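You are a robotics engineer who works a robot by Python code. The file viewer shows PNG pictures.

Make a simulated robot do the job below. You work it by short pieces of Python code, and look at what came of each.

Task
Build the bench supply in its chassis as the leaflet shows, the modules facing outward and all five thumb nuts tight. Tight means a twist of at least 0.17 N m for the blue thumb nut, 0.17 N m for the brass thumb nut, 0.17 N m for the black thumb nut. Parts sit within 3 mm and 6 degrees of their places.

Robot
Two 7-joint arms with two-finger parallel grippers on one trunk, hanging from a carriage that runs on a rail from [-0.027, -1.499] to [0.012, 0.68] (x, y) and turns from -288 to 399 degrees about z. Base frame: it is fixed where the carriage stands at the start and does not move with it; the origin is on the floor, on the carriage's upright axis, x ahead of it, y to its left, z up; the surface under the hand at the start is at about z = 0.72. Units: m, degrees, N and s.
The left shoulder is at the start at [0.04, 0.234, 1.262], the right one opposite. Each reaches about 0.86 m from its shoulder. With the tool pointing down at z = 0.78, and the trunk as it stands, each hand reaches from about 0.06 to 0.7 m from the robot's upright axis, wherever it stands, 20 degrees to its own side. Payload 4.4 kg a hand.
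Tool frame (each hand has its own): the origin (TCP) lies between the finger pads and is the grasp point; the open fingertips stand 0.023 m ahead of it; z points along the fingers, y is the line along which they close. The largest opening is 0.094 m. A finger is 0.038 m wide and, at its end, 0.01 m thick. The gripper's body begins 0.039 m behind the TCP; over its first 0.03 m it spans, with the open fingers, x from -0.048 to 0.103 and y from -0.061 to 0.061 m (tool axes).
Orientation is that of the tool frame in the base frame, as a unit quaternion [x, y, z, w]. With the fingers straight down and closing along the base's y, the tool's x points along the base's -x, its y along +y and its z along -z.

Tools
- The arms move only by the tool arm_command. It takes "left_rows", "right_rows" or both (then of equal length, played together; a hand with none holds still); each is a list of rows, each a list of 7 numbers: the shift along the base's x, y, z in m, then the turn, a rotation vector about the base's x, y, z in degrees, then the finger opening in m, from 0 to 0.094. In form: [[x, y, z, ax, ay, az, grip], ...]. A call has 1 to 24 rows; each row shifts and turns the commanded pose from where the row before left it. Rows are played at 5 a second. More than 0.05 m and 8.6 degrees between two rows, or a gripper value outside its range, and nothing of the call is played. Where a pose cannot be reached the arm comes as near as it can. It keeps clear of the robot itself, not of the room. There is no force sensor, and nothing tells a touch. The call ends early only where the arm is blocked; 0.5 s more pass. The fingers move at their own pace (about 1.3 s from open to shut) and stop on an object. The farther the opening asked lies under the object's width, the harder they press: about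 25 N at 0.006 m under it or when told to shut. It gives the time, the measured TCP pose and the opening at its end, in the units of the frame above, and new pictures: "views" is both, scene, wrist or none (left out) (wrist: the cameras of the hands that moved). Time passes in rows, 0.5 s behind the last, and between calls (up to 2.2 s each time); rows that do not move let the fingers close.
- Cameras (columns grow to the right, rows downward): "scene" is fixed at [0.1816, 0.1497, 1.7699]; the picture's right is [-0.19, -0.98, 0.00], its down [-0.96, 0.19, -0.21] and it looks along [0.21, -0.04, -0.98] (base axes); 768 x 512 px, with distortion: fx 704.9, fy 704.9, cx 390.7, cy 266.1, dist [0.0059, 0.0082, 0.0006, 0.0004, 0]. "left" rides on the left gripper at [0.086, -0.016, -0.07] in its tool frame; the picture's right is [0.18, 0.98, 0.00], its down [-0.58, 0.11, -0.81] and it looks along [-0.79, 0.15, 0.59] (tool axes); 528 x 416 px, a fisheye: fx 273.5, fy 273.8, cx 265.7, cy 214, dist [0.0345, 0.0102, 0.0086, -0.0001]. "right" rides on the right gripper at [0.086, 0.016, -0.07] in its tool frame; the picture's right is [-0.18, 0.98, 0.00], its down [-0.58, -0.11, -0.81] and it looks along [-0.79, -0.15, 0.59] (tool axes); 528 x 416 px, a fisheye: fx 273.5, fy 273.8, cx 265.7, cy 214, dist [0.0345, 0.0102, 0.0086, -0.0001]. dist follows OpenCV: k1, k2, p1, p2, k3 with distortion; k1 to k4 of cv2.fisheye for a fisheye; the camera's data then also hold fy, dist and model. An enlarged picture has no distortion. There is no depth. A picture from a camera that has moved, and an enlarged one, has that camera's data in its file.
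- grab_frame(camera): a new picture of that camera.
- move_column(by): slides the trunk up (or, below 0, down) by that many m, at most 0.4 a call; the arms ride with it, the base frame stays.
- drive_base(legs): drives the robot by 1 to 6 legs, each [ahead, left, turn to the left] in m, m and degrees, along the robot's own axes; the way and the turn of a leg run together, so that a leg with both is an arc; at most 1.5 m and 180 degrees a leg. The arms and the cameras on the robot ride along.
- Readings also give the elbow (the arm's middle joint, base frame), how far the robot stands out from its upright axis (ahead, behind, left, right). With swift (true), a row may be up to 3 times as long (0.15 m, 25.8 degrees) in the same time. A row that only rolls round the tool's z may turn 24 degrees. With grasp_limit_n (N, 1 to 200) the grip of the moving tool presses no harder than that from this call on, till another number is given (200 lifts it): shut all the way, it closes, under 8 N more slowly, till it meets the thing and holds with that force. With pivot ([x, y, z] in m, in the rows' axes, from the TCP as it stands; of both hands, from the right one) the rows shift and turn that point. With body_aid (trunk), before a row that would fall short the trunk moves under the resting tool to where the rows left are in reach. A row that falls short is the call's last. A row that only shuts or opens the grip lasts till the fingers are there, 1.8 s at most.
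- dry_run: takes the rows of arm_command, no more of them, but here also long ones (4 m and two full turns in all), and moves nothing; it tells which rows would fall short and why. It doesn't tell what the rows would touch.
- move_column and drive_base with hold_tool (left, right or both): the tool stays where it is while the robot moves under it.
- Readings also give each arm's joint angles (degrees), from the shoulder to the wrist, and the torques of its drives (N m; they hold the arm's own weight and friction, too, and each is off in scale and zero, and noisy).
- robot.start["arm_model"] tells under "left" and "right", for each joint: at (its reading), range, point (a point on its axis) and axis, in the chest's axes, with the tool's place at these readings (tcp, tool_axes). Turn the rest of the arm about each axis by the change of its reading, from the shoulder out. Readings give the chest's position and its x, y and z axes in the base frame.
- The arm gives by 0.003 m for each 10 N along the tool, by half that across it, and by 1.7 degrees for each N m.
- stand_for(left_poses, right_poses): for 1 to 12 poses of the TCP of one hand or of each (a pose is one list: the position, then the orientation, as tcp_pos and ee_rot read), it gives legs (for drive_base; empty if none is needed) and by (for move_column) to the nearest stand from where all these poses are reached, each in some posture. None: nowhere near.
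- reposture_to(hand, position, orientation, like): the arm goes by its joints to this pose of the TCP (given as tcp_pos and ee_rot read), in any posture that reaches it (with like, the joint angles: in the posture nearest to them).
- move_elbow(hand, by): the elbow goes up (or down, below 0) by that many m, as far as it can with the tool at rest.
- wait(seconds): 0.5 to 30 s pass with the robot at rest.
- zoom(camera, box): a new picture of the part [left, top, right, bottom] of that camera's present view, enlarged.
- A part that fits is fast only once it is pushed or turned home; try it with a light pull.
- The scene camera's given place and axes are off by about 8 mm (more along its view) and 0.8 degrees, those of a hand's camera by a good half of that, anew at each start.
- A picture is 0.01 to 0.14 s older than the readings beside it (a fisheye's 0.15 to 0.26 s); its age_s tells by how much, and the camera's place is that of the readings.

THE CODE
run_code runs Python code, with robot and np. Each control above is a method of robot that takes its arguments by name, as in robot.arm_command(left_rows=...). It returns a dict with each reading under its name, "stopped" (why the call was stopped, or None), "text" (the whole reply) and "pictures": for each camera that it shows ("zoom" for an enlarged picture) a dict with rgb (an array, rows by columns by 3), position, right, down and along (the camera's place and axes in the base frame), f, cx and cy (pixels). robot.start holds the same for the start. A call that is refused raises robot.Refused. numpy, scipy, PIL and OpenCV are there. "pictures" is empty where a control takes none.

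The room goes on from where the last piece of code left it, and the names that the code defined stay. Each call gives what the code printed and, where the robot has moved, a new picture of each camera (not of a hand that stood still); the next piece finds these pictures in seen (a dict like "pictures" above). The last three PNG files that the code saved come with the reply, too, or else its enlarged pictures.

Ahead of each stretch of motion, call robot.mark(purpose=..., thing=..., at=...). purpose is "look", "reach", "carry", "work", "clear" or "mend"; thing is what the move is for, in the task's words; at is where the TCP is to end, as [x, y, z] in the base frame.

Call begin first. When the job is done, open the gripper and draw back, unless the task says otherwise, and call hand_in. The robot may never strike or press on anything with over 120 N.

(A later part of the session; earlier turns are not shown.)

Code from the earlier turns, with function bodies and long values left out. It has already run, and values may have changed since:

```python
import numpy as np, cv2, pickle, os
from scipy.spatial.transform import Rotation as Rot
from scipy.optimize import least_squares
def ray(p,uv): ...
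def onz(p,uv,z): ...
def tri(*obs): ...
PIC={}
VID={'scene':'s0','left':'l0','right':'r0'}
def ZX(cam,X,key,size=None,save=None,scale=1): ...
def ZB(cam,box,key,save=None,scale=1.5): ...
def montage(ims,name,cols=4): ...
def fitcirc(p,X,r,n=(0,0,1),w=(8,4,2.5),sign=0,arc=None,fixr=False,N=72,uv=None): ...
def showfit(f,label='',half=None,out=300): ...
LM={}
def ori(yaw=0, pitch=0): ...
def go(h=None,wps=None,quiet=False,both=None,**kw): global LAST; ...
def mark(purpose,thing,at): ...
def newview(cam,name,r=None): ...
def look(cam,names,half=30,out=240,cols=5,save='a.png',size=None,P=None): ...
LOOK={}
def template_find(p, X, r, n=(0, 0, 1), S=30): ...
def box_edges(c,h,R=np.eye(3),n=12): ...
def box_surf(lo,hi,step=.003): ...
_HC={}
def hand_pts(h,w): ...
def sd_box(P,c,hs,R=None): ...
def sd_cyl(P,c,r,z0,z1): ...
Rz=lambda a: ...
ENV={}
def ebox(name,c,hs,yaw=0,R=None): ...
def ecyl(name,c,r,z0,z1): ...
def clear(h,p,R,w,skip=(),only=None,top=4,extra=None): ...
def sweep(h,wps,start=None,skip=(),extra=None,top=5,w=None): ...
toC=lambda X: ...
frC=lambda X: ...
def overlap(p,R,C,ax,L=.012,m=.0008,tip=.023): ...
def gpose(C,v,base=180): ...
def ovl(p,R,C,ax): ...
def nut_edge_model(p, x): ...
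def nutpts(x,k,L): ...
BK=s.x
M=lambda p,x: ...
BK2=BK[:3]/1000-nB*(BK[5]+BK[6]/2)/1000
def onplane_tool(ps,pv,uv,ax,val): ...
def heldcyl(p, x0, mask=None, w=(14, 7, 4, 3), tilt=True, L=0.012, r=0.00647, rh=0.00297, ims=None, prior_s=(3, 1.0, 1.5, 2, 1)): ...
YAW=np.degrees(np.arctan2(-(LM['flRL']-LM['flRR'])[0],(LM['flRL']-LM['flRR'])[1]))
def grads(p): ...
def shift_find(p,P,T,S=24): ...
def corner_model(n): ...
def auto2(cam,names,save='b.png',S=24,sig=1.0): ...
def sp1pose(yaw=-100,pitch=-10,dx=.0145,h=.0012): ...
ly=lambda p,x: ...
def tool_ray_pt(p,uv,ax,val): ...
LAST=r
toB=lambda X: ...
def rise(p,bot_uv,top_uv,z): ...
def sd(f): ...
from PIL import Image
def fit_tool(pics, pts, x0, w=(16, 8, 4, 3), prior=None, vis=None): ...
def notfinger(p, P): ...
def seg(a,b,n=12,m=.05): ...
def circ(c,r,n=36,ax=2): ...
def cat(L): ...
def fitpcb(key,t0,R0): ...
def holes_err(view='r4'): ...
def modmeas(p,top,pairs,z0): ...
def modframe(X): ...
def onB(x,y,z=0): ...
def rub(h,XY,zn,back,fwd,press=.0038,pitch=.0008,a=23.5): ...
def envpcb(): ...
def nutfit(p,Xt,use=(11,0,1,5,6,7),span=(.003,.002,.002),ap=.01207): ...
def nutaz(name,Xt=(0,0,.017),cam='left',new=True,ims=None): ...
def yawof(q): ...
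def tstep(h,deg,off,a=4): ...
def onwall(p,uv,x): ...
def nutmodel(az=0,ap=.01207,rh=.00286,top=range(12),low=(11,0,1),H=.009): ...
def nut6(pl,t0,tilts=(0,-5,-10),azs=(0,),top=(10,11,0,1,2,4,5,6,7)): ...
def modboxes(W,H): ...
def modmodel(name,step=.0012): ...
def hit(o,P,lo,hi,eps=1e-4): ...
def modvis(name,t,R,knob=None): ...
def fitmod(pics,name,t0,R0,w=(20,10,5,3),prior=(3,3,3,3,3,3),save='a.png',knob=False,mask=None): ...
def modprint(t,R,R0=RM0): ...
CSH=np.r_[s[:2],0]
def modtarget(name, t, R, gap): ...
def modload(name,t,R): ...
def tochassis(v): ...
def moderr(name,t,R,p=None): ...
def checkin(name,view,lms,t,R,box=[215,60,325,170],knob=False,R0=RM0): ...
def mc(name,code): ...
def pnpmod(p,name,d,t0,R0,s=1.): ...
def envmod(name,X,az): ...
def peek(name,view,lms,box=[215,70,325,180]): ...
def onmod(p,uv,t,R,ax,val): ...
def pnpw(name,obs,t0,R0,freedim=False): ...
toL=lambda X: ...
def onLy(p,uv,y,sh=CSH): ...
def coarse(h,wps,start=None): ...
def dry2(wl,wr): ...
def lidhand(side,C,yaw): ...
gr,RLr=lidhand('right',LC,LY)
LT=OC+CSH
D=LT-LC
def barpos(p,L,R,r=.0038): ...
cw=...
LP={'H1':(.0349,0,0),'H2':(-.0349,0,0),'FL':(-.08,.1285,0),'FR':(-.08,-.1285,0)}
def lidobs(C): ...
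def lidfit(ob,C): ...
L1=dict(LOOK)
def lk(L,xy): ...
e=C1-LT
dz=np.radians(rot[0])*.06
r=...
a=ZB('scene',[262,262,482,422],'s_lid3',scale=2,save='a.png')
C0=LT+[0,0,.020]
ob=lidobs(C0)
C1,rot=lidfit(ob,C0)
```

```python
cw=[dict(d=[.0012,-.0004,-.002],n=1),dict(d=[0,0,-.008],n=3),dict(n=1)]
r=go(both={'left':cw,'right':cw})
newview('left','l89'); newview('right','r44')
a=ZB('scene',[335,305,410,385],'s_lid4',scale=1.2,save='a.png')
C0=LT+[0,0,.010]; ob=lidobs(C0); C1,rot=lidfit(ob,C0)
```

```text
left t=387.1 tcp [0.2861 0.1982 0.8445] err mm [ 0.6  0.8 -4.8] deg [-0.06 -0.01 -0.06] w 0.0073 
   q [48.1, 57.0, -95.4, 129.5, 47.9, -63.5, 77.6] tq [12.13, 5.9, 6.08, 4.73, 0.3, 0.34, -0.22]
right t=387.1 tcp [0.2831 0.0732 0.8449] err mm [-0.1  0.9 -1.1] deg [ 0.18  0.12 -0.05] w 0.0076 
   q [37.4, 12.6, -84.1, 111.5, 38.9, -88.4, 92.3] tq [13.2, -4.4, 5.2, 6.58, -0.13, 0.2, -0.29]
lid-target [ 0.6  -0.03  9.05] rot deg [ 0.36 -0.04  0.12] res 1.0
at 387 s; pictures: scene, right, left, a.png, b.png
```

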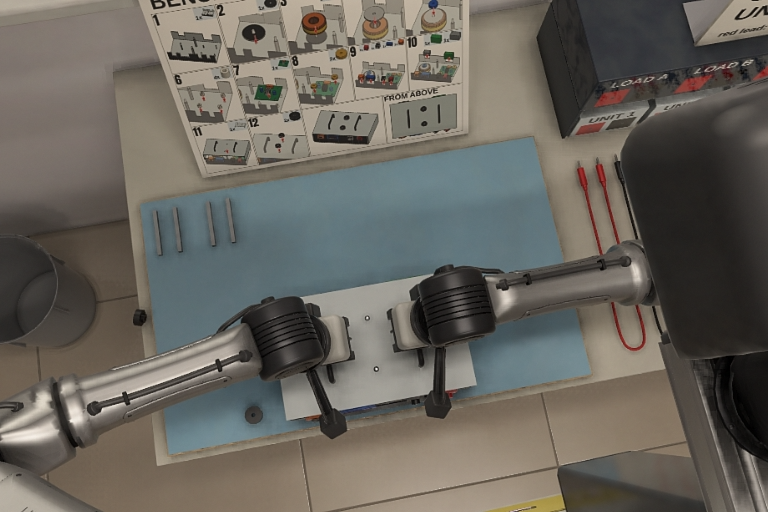

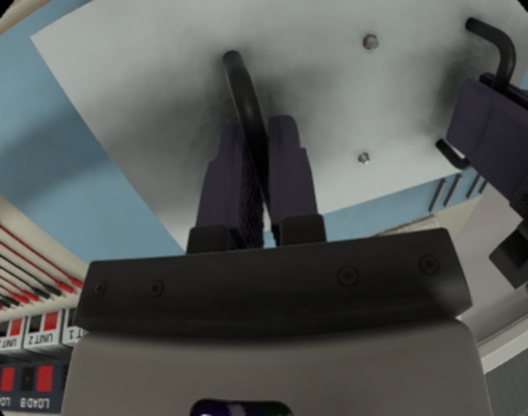

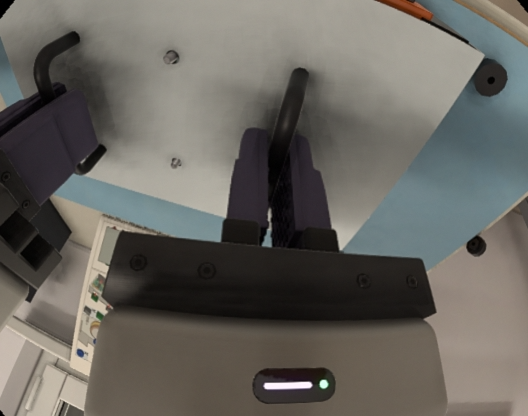

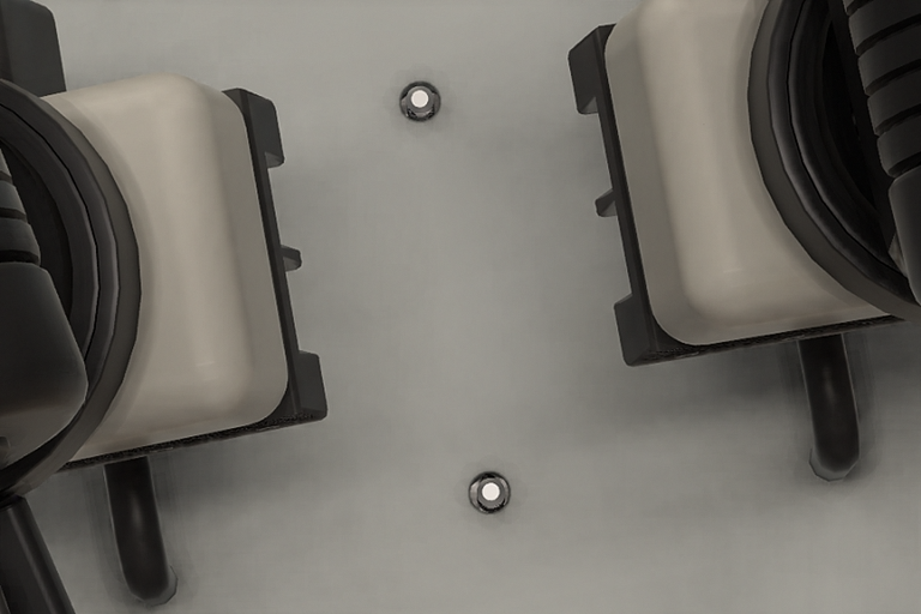

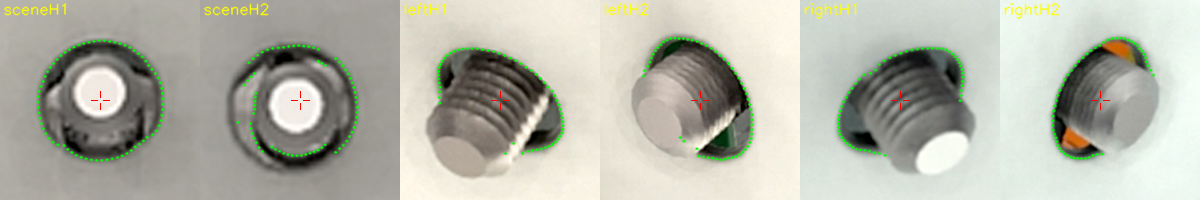

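```python
cw=[dict(d=[-.0003,0,-.011],n=3),dict(n=1)]
r=go(both={'left':cw,'right':cw})
newview('left','l90'); newview('right','r45')
pl=ZB('left',[130,30,230,190],'l90_p',scale=1.5); pr=ZB('right',[320,20,420,180],'r45_p',scale=1.5)
Image.fromarray(np.hstack([pl['rgb'],pr['rgb']])).save('b.png')
a=ZB('scene',[262,262,482,422],'s_lid5',scale=2,save='a.png')
```

```text
left t=388.1 tcp [0.2874 0.1957 0.837 ] err mm [ 2.2 -1.7 -1.3] deg [-0.06  0.08 -0.3 ] w 0.0073 
   q [47.4, 56.5, -95.6, 128.2, 47.5, -62.7, 77.0] tq [11.63, 6.32, 5.59, 2.84, -0.3, 0.56, -0.04]
right t=388.1 tcp [0.2819 0.0744 0.8369] err mm [-1.   2.1  1.9] deg [-0.06  0.14 -0.27] w 0.0076 
   q [36.8, 12.6, -84.5, 110.4, 38.1, -87.4, 91.9] tq [11.19, -5.17, 4.17, 6.74, -0.1, 0.69, -0.35]
at 388 s; pictures: scene, right, left, b.png, a.png
```

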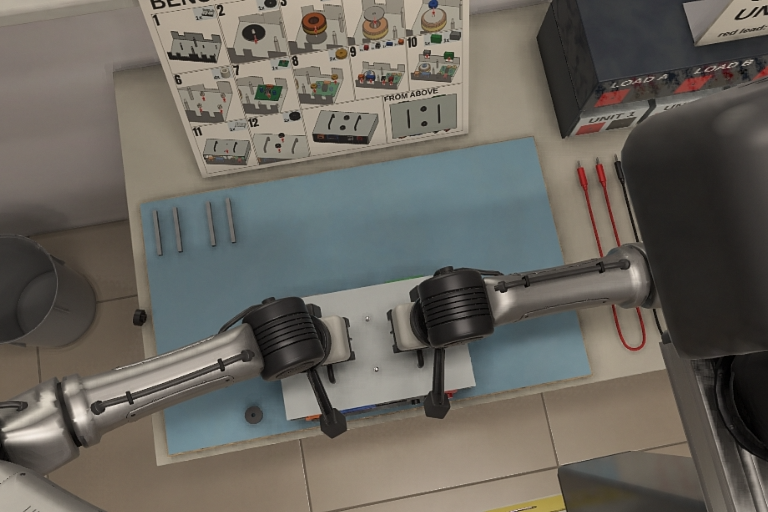

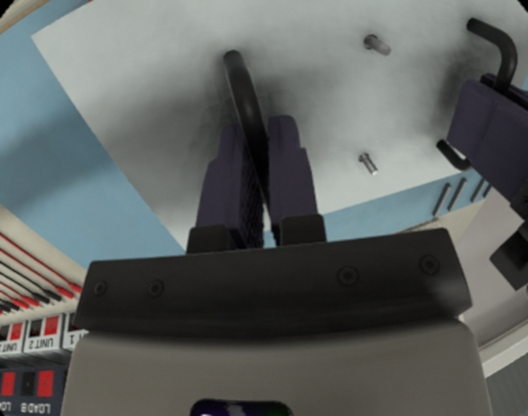

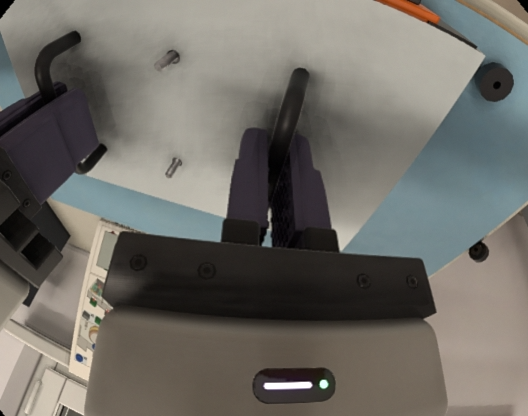

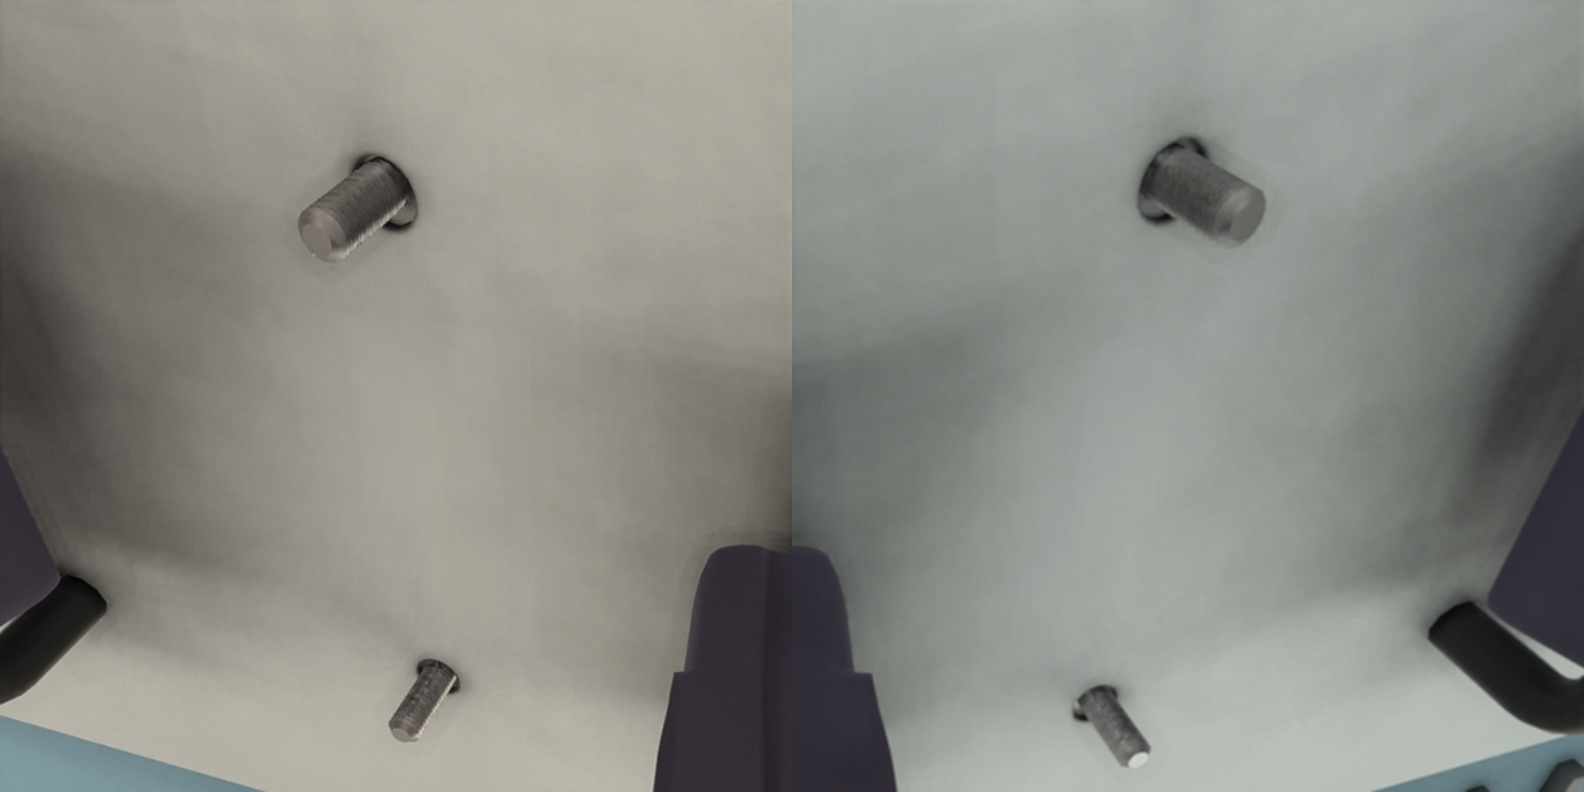

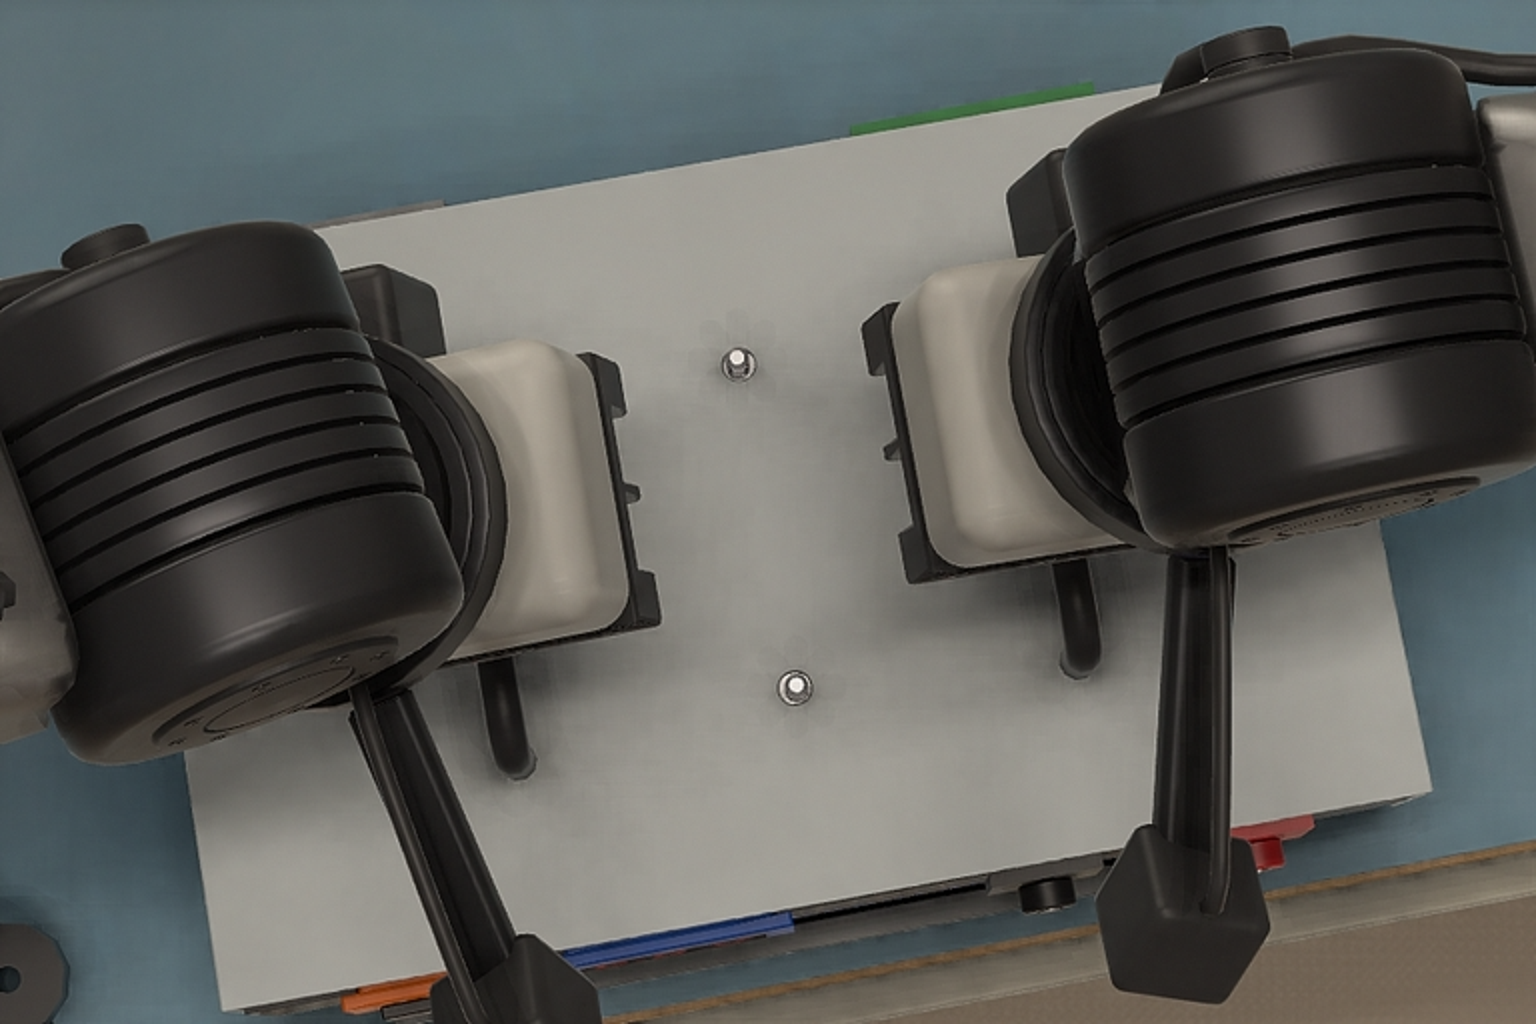

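```python
for nm,hole,top in (('post2',((386,192),(1173-792,181)),((315,240),(1246-792,222))),('post1',((438,676),(1096-792,703)),((401,733),(1138-792,760)))):
    A,e1=tri((pl,hole[0]),(pr,hole[1])); B,e2=tri((pl,top[0]),(pr,top[1])); print(nm,'protrusion',((B-A)*1000).round(2),e1,e2,'top vs known',((B-LM[nm]-CSH)*1000).round(2))
print('scene corners',(toC(onz(a,[(221,1012),(1432,790),(738,364),(795,688)],LT[2]+.0005)-CSH)*1000).round(1))
print(BK, BK2, LM['bk1'])
b=ZB('scene',[120,300,165,335],'s_bk2n',scale=1.2,save='a.png')
q=ZB('left',[445,215,515,285],'l90_bk2',scale=1.5,save='b.png')
```

```text
post2 protrusion [-0.54 -0.45 14.33] [0.34, 0.34] [0.45, 0.45] top vs known [-0.4   0.26  1.74]
post1 protrusion [-0.33  0.12 13.64] [0.33, 0.33] [0.24, 0.24] top vs known [-0.79  0.35  1.18]
scene corners [[ -78.5  129.5   65.2]
 [ -79.9 -127.9   65.2]
 [  35.6    0.    65.2]
 [ -34.5    0.3   65.2]]
[ 394.7805  451.9161  729.6459 -109.8753  202.9232    4.126     9.0024] [0.3977 0.46   0.7296] [0.2252 0.3171 0.744 ]
at 388 s; pictures: a.png, b.png
```

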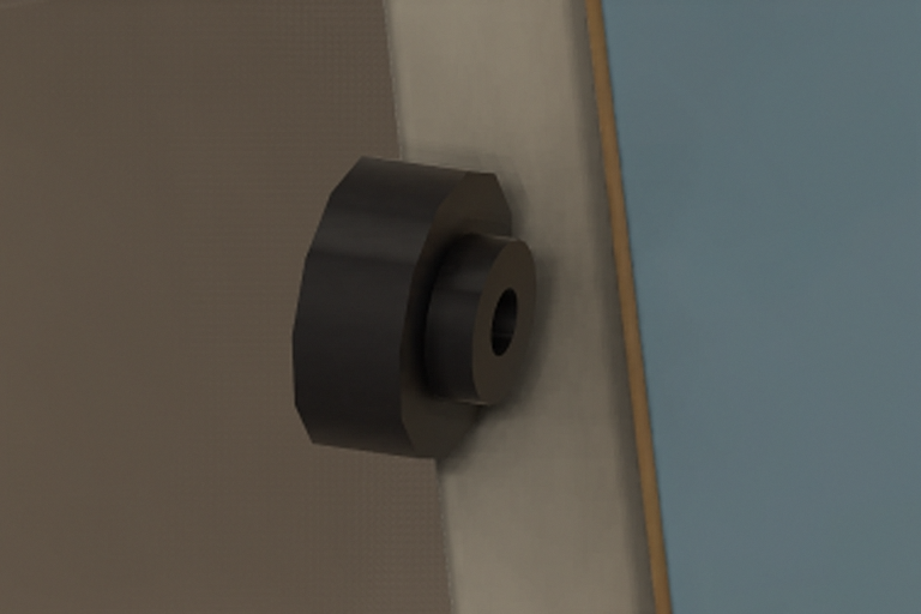

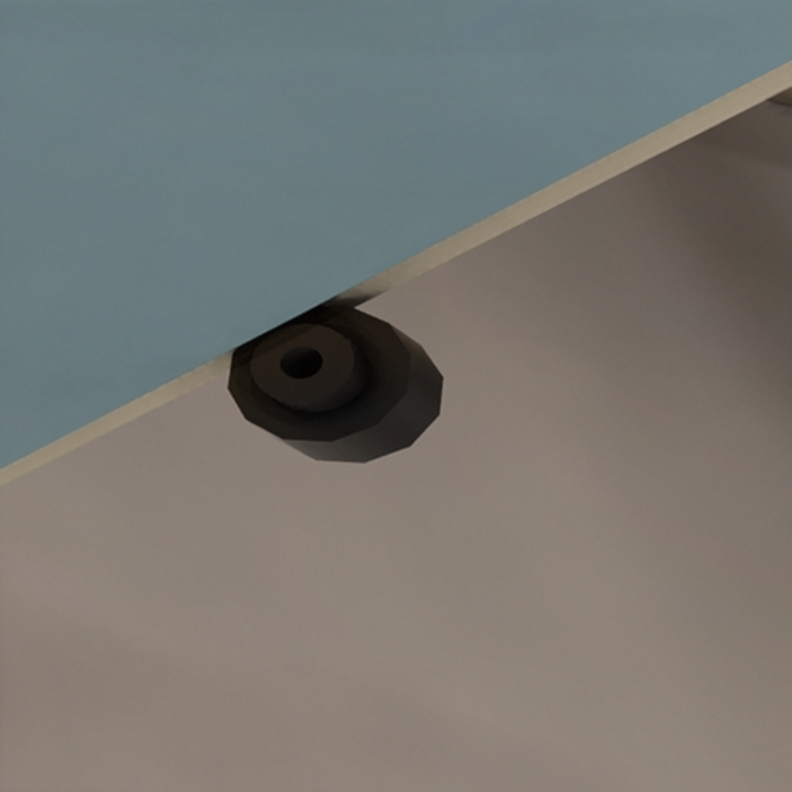

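```python
am=robot.start['arm_model']['left']; print(am)
B2=np.array([.3977,.460,.7305])
for al in (0,30,45,55,65,75,90):
    for nm,R in (('camup',ori(70,al)),('camdn',ori(-110,-al))):
        p=B2-R.apply([0,0,.018]); s=robot.stand_for(left_poses=[[float(x) for x in np.r_[p,R.as_quat()]]])
        print(al,nm,{k:v for k,v in s.items() if k in('legs','by')})
```

```text
{'at': [-8.07, 54.43, 4.41, 143.57, 63.57, -114.67, 43.72], 'range': [[-66.0, 170.0], [-23.0, 147.0], [-147.0, 147.0], [2.0, 144.0], [-164.0, 164.0], [-115.0, 115.0], [-172.0, 172.0]], 'point': [[0.04, 0.1614, 0.0], [0.04, 0.2343, 0.0], [0.0308, 0.3257, -0.0647], [0.0406, 0.5404, -0.2181], [0.1326, 0.4912, -0.1873], [0.278, 0.3522, -0.095], [0.278, 0.3522, -0.15]], 'axis': [[0.0, -1.0, 0.0], [0.9901, 0.0, -0.1403], [0.0816, -0.8134, 0.576], [-0.0377, -0.58, -0.8137], [-0.6572, 0.6279, -0.4171], [-0.6909, -0.7229, 0.0004], [0.0005, 0.0001, 1.0]], 'slides': [False, False, False, False, False, False, False], 'tcp': [0.2779, 0.3522, -0.257], 'tool_axes': [[-1.0, -0.0003, 0.0005], [-0.0003, 1.0, -0.0001], [-0.0005, -0.0001, -1.0]]}
0 camup {'legs': [], 'by': 0.0}
0 camdn {'legs': [], 'by': 0.0}
30 camup {'legs': [], 'by': -0.2}
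30 camdn {'legs': [], 'by': -0.2}
45 camup {'legs': [], 'by': -0.2}
45 camdn {'legs': [], 'by': -0.2}
55 camup {'legs': [], 'by': -0.3}
55 camdn {'legs': [], 'by': -0.3}
65 camup {'legs': [[0.0017, 0.0952, 0.0]], 'by': -0.2}
65 camdn {'legs': [[0.0017, 0.0952, 0.0]], 'by': -0.2}
75 camup {'legs': [[0.001, 0.0574, 0.0]], 'by': -0.3}
75 camdn {'legs': [[0.001, 0.0574, 0.0]], 'by': -0.3}
90 camup {'legs': [[0.0017, 0.0952, 0.0]], 'by': -0.3}
90 camdn {'legs': [[0.0017, 0.0952, 0.0]], 'by': -0.3}
at 388 s; pictures: scene
```

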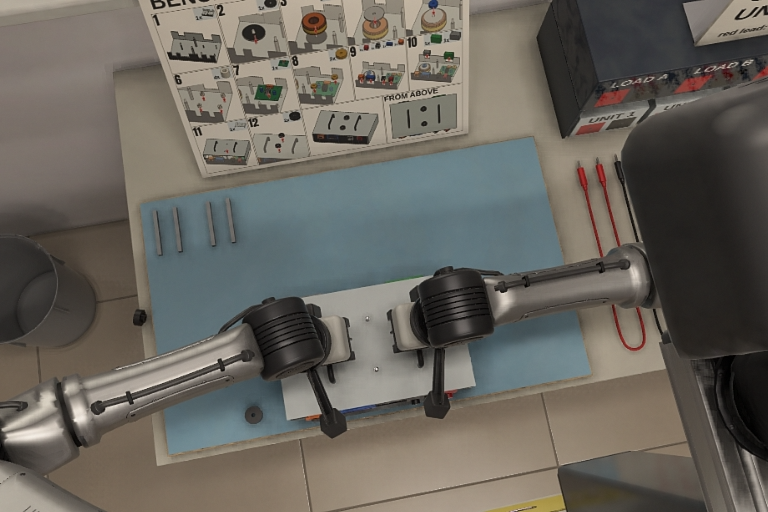

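```python
import inspect
from PIL import Image
for c in ['scene','left','right']:
    r=robot.grab_frame(camera=c)
    Image.fromarray(r['pictures'][c]['rgb']).save(f'/tmp/cur_{c}.png')
print(r['text'])
for k in ['lid','hL','hR','post1','post2','bk1','bk2','table','mat','wood','leaflet']:
    v=ENV[k]
    print(k, type(v), (v if not hasattr(v,'shape') else v.shape))
print(LM['post1'],LM['post2'],LM['bk1'],LT,CSH)
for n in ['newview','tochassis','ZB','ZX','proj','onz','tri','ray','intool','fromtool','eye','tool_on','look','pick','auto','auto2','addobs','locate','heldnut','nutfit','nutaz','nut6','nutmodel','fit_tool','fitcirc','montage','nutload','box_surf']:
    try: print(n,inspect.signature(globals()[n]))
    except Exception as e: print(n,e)
```

```text
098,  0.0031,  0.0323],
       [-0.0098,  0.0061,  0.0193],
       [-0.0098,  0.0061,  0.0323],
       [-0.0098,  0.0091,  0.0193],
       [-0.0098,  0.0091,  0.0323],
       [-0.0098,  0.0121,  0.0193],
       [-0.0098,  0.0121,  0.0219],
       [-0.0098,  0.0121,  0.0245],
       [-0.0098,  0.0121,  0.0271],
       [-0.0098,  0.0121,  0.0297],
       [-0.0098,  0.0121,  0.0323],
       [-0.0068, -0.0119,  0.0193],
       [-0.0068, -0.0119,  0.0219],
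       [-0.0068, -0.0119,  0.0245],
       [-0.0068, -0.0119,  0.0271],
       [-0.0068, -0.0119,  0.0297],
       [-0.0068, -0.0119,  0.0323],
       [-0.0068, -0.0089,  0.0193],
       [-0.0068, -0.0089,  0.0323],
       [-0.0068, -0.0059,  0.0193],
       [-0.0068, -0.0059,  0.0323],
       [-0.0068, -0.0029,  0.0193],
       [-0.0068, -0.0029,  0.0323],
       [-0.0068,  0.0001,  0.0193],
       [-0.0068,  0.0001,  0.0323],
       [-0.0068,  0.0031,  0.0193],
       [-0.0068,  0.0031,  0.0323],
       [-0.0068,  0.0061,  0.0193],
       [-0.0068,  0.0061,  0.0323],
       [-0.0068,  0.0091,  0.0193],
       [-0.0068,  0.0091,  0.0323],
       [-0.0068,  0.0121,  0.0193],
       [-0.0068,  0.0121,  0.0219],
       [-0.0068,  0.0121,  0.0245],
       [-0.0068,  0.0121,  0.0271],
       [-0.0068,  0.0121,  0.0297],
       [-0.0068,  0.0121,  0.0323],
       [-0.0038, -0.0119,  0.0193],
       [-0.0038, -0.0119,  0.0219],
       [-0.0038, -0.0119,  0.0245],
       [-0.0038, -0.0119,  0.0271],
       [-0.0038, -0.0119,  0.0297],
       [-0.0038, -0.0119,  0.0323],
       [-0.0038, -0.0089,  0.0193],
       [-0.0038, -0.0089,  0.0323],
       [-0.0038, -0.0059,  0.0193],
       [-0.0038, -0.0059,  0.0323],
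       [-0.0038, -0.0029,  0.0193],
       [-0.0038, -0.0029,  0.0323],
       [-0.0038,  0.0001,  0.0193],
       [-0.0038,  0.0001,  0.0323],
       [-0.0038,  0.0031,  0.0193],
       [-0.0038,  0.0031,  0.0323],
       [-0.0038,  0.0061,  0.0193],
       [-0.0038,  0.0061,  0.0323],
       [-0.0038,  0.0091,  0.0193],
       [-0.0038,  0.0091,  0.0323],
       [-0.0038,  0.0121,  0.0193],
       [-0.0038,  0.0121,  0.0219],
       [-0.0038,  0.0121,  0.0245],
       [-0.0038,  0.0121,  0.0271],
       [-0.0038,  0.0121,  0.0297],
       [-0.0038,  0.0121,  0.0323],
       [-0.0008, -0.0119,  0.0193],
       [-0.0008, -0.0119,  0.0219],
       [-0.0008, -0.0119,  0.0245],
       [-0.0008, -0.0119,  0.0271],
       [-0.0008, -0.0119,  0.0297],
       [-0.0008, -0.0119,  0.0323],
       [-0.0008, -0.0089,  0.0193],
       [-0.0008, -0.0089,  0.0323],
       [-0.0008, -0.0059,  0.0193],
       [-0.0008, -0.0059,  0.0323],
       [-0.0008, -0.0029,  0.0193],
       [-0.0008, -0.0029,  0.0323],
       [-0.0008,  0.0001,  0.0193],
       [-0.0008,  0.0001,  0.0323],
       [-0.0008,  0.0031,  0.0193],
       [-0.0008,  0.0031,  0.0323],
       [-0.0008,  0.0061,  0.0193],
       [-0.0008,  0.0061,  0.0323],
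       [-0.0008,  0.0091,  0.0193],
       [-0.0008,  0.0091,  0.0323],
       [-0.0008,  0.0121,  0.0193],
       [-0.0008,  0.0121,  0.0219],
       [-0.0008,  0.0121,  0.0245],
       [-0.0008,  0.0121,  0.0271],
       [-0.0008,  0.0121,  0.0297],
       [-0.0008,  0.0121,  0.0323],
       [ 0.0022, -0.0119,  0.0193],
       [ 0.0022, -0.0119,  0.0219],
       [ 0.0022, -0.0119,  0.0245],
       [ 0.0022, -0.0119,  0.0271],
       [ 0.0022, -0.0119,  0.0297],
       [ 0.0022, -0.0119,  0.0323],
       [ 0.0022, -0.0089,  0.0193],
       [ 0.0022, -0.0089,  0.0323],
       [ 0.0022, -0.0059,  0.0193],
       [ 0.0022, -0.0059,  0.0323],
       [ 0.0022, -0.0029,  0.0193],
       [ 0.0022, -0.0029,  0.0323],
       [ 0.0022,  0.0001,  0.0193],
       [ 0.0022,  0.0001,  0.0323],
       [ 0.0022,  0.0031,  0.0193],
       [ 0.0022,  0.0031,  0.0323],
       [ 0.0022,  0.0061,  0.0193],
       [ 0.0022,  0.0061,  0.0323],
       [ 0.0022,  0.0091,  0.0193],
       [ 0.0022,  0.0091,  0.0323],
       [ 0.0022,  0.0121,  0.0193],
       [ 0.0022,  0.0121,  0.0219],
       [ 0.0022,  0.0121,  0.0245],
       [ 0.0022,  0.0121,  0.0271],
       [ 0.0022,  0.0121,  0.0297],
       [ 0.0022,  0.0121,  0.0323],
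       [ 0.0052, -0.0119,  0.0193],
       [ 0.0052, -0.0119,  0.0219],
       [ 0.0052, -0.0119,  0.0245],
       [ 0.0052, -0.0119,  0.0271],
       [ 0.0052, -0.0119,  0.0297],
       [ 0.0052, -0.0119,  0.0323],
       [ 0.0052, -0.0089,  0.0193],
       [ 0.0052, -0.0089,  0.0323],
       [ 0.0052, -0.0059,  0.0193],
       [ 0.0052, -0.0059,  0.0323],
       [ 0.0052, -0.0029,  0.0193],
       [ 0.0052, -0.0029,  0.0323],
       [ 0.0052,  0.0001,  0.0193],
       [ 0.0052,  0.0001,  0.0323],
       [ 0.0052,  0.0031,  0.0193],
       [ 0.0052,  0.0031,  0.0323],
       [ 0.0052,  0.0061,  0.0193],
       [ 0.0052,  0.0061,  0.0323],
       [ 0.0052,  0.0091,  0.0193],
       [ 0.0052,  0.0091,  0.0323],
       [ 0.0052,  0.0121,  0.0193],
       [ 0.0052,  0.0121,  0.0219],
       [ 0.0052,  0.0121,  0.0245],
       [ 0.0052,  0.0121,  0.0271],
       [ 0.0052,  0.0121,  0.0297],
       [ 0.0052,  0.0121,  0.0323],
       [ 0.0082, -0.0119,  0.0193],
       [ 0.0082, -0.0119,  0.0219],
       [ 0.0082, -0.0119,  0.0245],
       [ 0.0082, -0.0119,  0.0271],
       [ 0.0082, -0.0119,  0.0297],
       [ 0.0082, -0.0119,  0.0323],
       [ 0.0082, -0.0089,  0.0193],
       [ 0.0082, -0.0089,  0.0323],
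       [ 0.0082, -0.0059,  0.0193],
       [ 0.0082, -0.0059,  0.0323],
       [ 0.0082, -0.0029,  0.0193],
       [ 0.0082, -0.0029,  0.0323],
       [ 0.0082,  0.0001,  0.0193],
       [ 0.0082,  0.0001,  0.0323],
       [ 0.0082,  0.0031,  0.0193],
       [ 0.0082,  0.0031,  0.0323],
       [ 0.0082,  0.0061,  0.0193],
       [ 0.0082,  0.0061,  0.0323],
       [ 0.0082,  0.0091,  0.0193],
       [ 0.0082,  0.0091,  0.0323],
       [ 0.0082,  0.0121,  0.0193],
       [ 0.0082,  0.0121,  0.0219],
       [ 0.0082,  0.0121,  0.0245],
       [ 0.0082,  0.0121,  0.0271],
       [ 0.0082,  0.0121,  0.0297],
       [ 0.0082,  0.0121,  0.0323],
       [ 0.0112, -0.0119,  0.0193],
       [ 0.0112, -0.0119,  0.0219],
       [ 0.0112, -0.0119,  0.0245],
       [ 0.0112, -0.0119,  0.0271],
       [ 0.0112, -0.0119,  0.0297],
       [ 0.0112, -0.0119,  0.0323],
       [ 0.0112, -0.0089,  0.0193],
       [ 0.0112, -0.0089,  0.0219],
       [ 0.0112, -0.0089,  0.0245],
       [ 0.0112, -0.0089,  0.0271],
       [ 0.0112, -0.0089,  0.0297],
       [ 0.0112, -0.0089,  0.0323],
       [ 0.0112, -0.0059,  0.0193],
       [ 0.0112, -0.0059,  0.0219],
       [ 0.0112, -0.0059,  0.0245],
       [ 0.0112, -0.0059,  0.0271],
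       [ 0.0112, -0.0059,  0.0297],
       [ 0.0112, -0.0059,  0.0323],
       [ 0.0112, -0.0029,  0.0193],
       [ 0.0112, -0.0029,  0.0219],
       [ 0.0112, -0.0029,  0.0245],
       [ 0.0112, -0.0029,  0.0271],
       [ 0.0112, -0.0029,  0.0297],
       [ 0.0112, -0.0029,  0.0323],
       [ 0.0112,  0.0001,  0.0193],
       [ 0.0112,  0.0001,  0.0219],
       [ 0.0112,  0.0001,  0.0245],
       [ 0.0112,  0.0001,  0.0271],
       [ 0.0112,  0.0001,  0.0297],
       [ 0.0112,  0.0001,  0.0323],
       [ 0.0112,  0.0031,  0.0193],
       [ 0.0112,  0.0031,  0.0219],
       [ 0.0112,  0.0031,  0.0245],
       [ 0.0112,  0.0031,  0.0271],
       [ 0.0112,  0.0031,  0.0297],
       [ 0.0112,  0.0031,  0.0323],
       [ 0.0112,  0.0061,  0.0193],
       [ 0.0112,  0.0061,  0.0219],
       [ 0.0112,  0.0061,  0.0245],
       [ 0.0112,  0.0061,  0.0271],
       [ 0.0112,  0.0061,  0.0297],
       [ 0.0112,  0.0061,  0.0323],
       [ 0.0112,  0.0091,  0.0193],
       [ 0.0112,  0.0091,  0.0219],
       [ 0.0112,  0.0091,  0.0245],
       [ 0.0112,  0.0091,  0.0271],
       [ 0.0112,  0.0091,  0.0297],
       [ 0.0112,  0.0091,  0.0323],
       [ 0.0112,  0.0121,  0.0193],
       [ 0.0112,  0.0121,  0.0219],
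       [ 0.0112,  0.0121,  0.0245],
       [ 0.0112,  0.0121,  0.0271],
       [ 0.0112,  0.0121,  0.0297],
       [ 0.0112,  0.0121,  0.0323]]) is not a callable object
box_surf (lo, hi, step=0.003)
at 388 s; pictures: cur_scene.png, cur_left.png, cur_right.png
```

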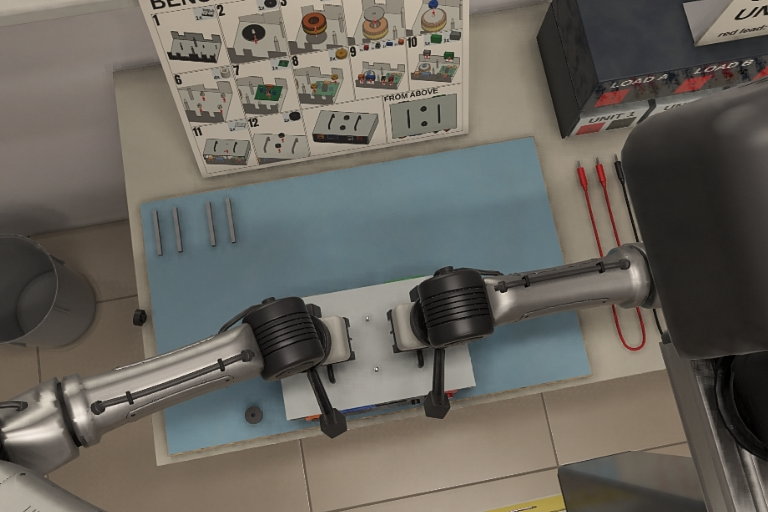

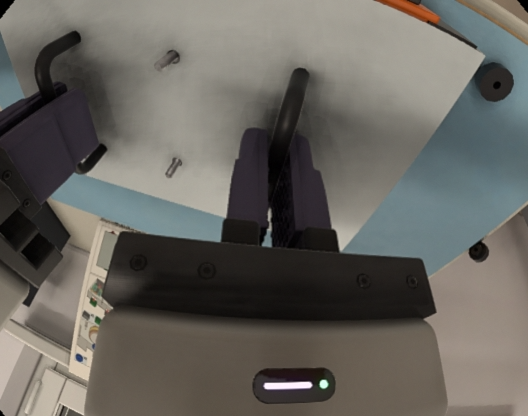

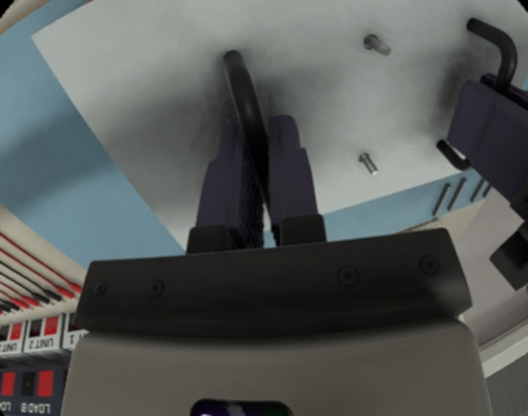

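```python
for i,box in enumerate([[185,105,320,180],[300,80,470,160],[110,285,170,345]]):
    z=robot.zoom(camera='scene',box=box)
    Image.fromarray(z['pictures']['zoom']['rgb']).save(f'/tmp/z{i}.png')
    print(z['pictures']['zoom']['rgb'].shape)
```

```text
(512, 768, 3)
(512, 768, 3)
(512, 768, 3)
at 388 s; pictures: z0.png, z1.png, z2.png
```

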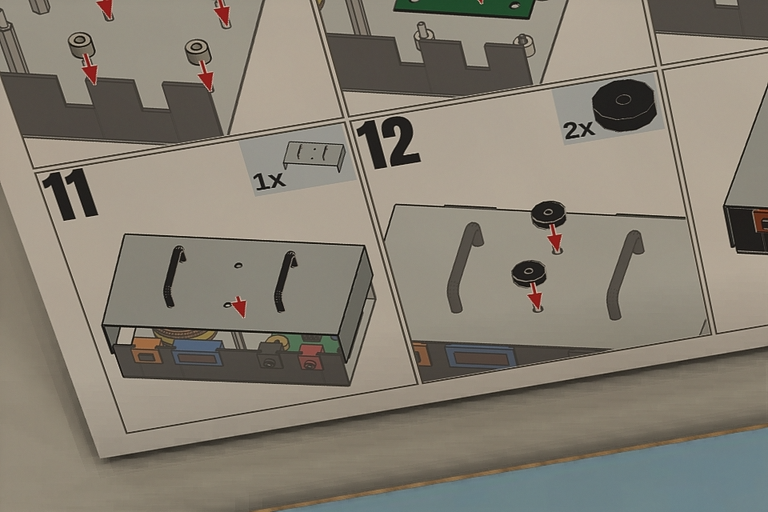

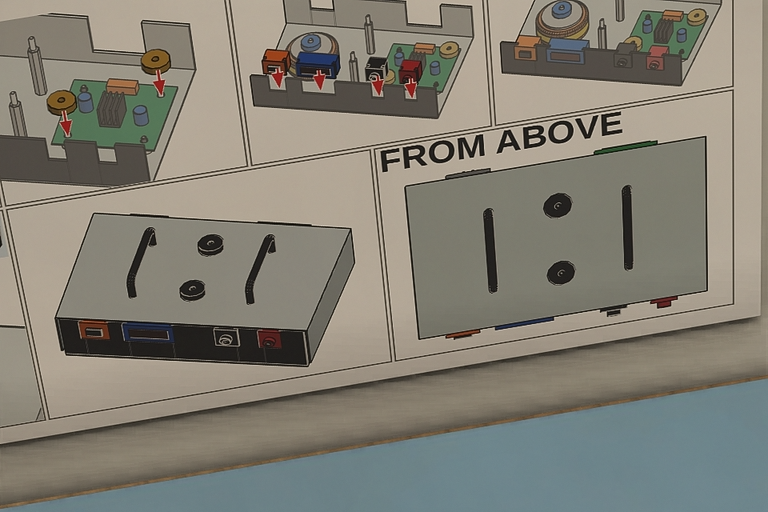

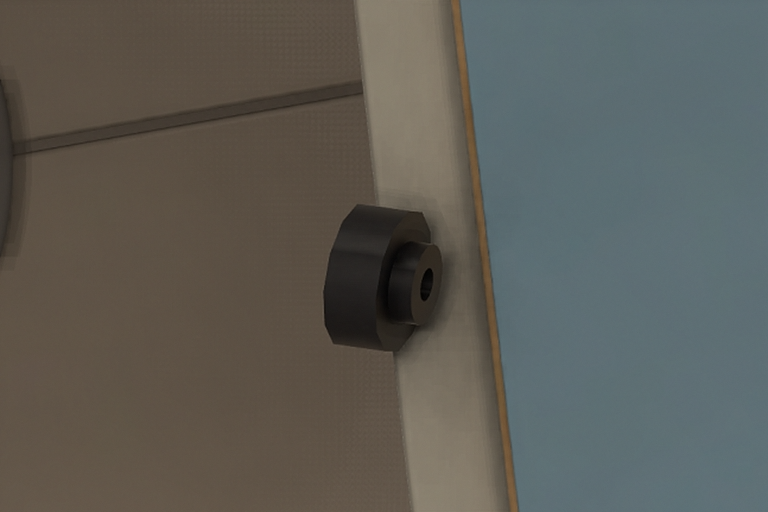

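```python
LZ=0.7987
Rc=Rot.from_euler('z',YAW,degrees=True)
ebox('lid',np.r_[LT[:2],(LZ+.7335)/2],(.080,.1285,(LZ-.7335)/2),YAW)
for nm,s in (('hL',1),('hR',-1)):
    ebox(nm,np.r_[LT[:2],LZ+.016]+Rc.apply([0,s*.060,0]),(.044,.0038,.016),YAW)
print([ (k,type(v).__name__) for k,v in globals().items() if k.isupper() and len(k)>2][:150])
for yaw in (0,-30,-45,-60,-75,-90,-105):
    print(yaw, clear('left',np.array([.2252,.3171,.7615]),ori(yaw),.034,skip=('bk1',)))
z=ZX('scene',LM['bk1'],'bk1s',size=40,save='a.png')
z=ZX('left',LM['bk1'],'bk1l',size=70,save='b.png')
```

```text
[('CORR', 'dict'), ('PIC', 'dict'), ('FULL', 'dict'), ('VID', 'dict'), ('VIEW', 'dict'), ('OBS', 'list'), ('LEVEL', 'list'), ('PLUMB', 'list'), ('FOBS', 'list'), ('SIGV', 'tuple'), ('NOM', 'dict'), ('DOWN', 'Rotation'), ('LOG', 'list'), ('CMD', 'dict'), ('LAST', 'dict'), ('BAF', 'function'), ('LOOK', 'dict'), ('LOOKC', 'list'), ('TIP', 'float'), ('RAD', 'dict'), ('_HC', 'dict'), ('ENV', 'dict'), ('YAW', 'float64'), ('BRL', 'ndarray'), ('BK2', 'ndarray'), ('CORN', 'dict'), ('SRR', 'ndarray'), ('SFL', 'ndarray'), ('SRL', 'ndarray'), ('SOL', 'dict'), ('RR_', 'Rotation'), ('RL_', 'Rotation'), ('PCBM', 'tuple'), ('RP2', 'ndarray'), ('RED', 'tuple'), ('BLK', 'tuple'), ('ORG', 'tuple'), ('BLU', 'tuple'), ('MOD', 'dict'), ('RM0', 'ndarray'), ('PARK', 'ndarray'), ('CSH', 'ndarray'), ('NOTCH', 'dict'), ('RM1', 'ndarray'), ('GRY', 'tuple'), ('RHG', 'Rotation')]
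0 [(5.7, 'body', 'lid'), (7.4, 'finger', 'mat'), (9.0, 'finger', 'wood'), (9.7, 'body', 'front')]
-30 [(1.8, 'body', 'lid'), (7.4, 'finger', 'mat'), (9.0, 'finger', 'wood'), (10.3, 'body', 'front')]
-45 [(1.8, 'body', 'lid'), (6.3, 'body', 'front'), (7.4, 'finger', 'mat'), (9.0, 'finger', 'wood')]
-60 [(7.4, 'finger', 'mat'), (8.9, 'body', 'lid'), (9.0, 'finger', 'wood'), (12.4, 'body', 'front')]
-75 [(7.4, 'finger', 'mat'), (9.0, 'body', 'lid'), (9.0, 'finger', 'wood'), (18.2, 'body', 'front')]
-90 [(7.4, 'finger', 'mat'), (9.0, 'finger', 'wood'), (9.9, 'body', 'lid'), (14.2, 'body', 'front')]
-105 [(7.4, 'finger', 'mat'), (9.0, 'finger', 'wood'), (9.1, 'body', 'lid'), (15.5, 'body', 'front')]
at 388 s; pictures: a.png, b.png
```

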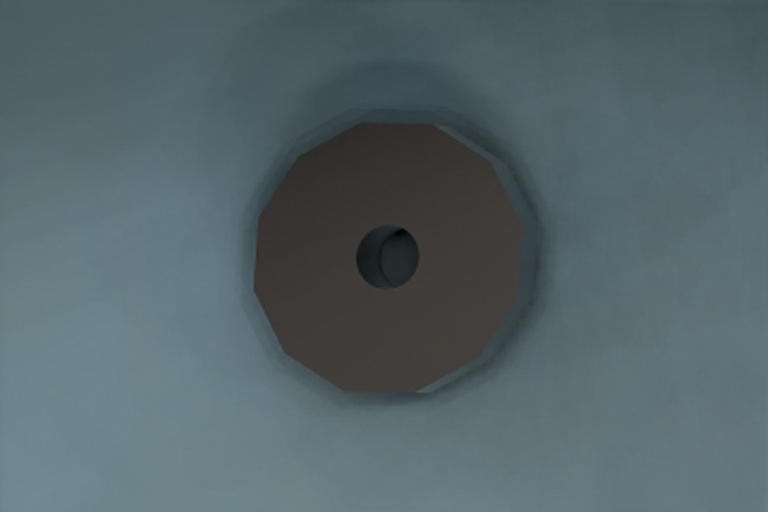

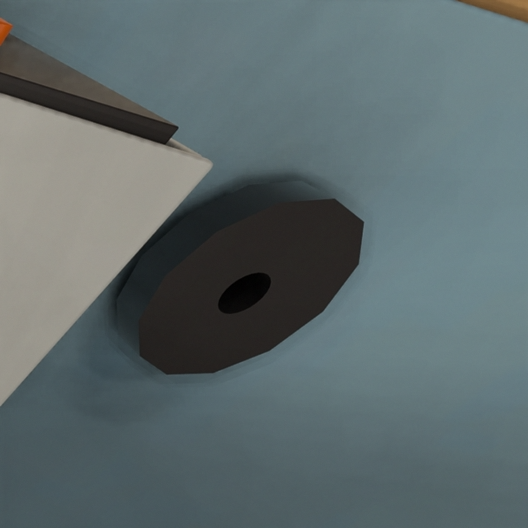

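```python
p=PIC['bk1s']
uv=[(363,122),(433,124),(493,161),(524,224),(518,296),(480,357),(414,393),(343,391),(284,353),(254,290),(259,217),(298,157)]
P=np.array([onz(p,u,.744) for u in uv]); c=P.mean(0); print(c, onz(p,(388,257),.744))
a=np.degrees(np.arctan2(P[:,1]-c[1],P[:,0]-c[0])); print(((a+15)%30).round(1), np.linalg.norm(P-c,axis=1).round(4))
print('flat normal az', np.degrees(np.angle(np.exp(1j*np.radians((a+15)*12)).mean()))/12)
print(_HC.keys(), [ (k,type(v)) for k,v in list(_HC.items())[:2]])
for nm,R in [('-110,0',ori(-110,0)),('-110,-15',ori(-110,-15)),('-180,70',ori(-180,70)),('-180,-70',ori(-180,-70))]:
    print(nm,R.as_matrix().T.round(2).tolist())
print(LAST.keys() if isinstance(LAST,dict) else LAST)
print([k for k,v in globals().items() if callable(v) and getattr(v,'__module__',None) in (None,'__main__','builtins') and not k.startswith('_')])
```

```text
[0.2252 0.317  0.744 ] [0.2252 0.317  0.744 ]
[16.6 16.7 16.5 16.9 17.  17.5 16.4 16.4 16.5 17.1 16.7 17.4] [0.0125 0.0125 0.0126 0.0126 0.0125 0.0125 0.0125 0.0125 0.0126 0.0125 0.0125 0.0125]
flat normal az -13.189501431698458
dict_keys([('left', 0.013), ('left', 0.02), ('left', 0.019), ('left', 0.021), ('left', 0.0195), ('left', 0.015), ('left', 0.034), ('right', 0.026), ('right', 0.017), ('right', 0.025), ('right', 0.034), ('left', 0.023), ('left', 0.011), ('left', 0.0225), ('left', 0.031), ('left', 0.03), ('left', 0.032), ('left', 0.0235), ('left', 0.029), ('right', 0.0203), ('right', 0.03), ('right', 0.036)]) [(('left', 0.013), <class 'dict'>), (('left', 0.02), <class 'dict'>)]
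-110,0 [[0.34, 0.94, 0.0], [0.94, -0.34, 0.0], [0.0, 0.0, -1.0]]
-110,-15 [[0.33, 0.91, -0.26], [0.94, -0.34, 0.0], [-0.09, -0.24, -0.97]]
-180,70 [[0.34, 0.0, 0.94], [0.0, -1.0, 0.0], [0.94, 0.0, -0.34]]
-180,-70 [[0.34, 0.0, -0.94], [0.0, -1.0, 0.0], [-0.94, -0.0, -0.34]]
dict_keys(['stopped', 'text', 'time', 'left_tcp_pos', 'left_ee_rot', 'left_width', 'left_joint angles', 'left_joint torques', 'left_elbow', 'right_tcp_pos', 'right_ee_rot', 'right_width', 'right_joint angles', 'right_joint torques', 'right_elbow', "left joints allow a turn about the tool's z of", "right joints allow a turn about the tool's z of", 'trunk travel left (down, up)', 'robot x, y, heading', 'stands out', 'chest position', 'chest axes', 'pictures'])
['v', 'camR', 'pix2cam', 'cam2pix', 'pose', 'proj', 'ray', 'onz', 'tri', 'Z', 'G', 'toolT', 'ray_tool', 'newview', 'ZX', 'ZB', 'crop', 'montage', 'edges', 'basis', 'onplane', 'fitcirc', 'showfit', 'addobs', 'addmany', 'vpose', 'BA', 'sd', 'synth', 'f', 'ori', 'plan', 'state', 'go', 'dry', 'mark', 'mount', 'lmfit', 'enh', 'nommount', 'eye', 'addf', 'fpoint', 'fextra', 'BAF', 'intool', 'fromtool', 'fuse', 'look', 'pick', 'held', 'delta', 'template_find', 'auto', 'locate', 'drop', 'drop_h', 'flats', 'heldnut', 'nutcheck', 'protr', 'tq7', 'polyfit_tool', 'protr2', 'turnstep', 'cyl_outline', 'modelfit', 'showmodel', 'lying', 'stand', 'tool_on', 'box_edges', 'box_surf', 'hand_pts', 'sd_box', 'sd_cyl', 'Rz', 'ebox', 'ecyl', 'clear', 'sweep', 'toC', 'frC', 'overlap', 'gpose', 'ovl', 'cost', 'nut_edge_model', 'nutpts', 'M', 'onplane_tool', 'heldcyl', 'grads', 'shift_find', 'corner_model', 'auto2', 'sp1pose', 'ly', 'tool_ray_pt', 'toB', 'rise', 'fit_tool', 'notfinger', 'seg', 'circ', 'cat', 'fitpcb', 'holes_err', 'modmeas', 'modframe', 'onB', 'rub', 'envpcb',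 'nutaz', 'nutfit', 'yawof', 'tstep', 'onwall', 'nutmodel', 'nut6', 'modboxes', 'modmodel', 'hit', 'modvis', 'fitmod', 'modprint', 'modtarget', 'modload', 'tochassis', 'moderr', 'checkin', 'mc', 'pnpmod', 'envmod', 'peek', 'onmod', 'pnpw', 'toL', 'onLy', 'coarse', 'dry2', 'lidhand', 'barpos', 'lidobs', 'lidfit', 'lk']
at 388 s; pictures: none, as the robot has not moved
```

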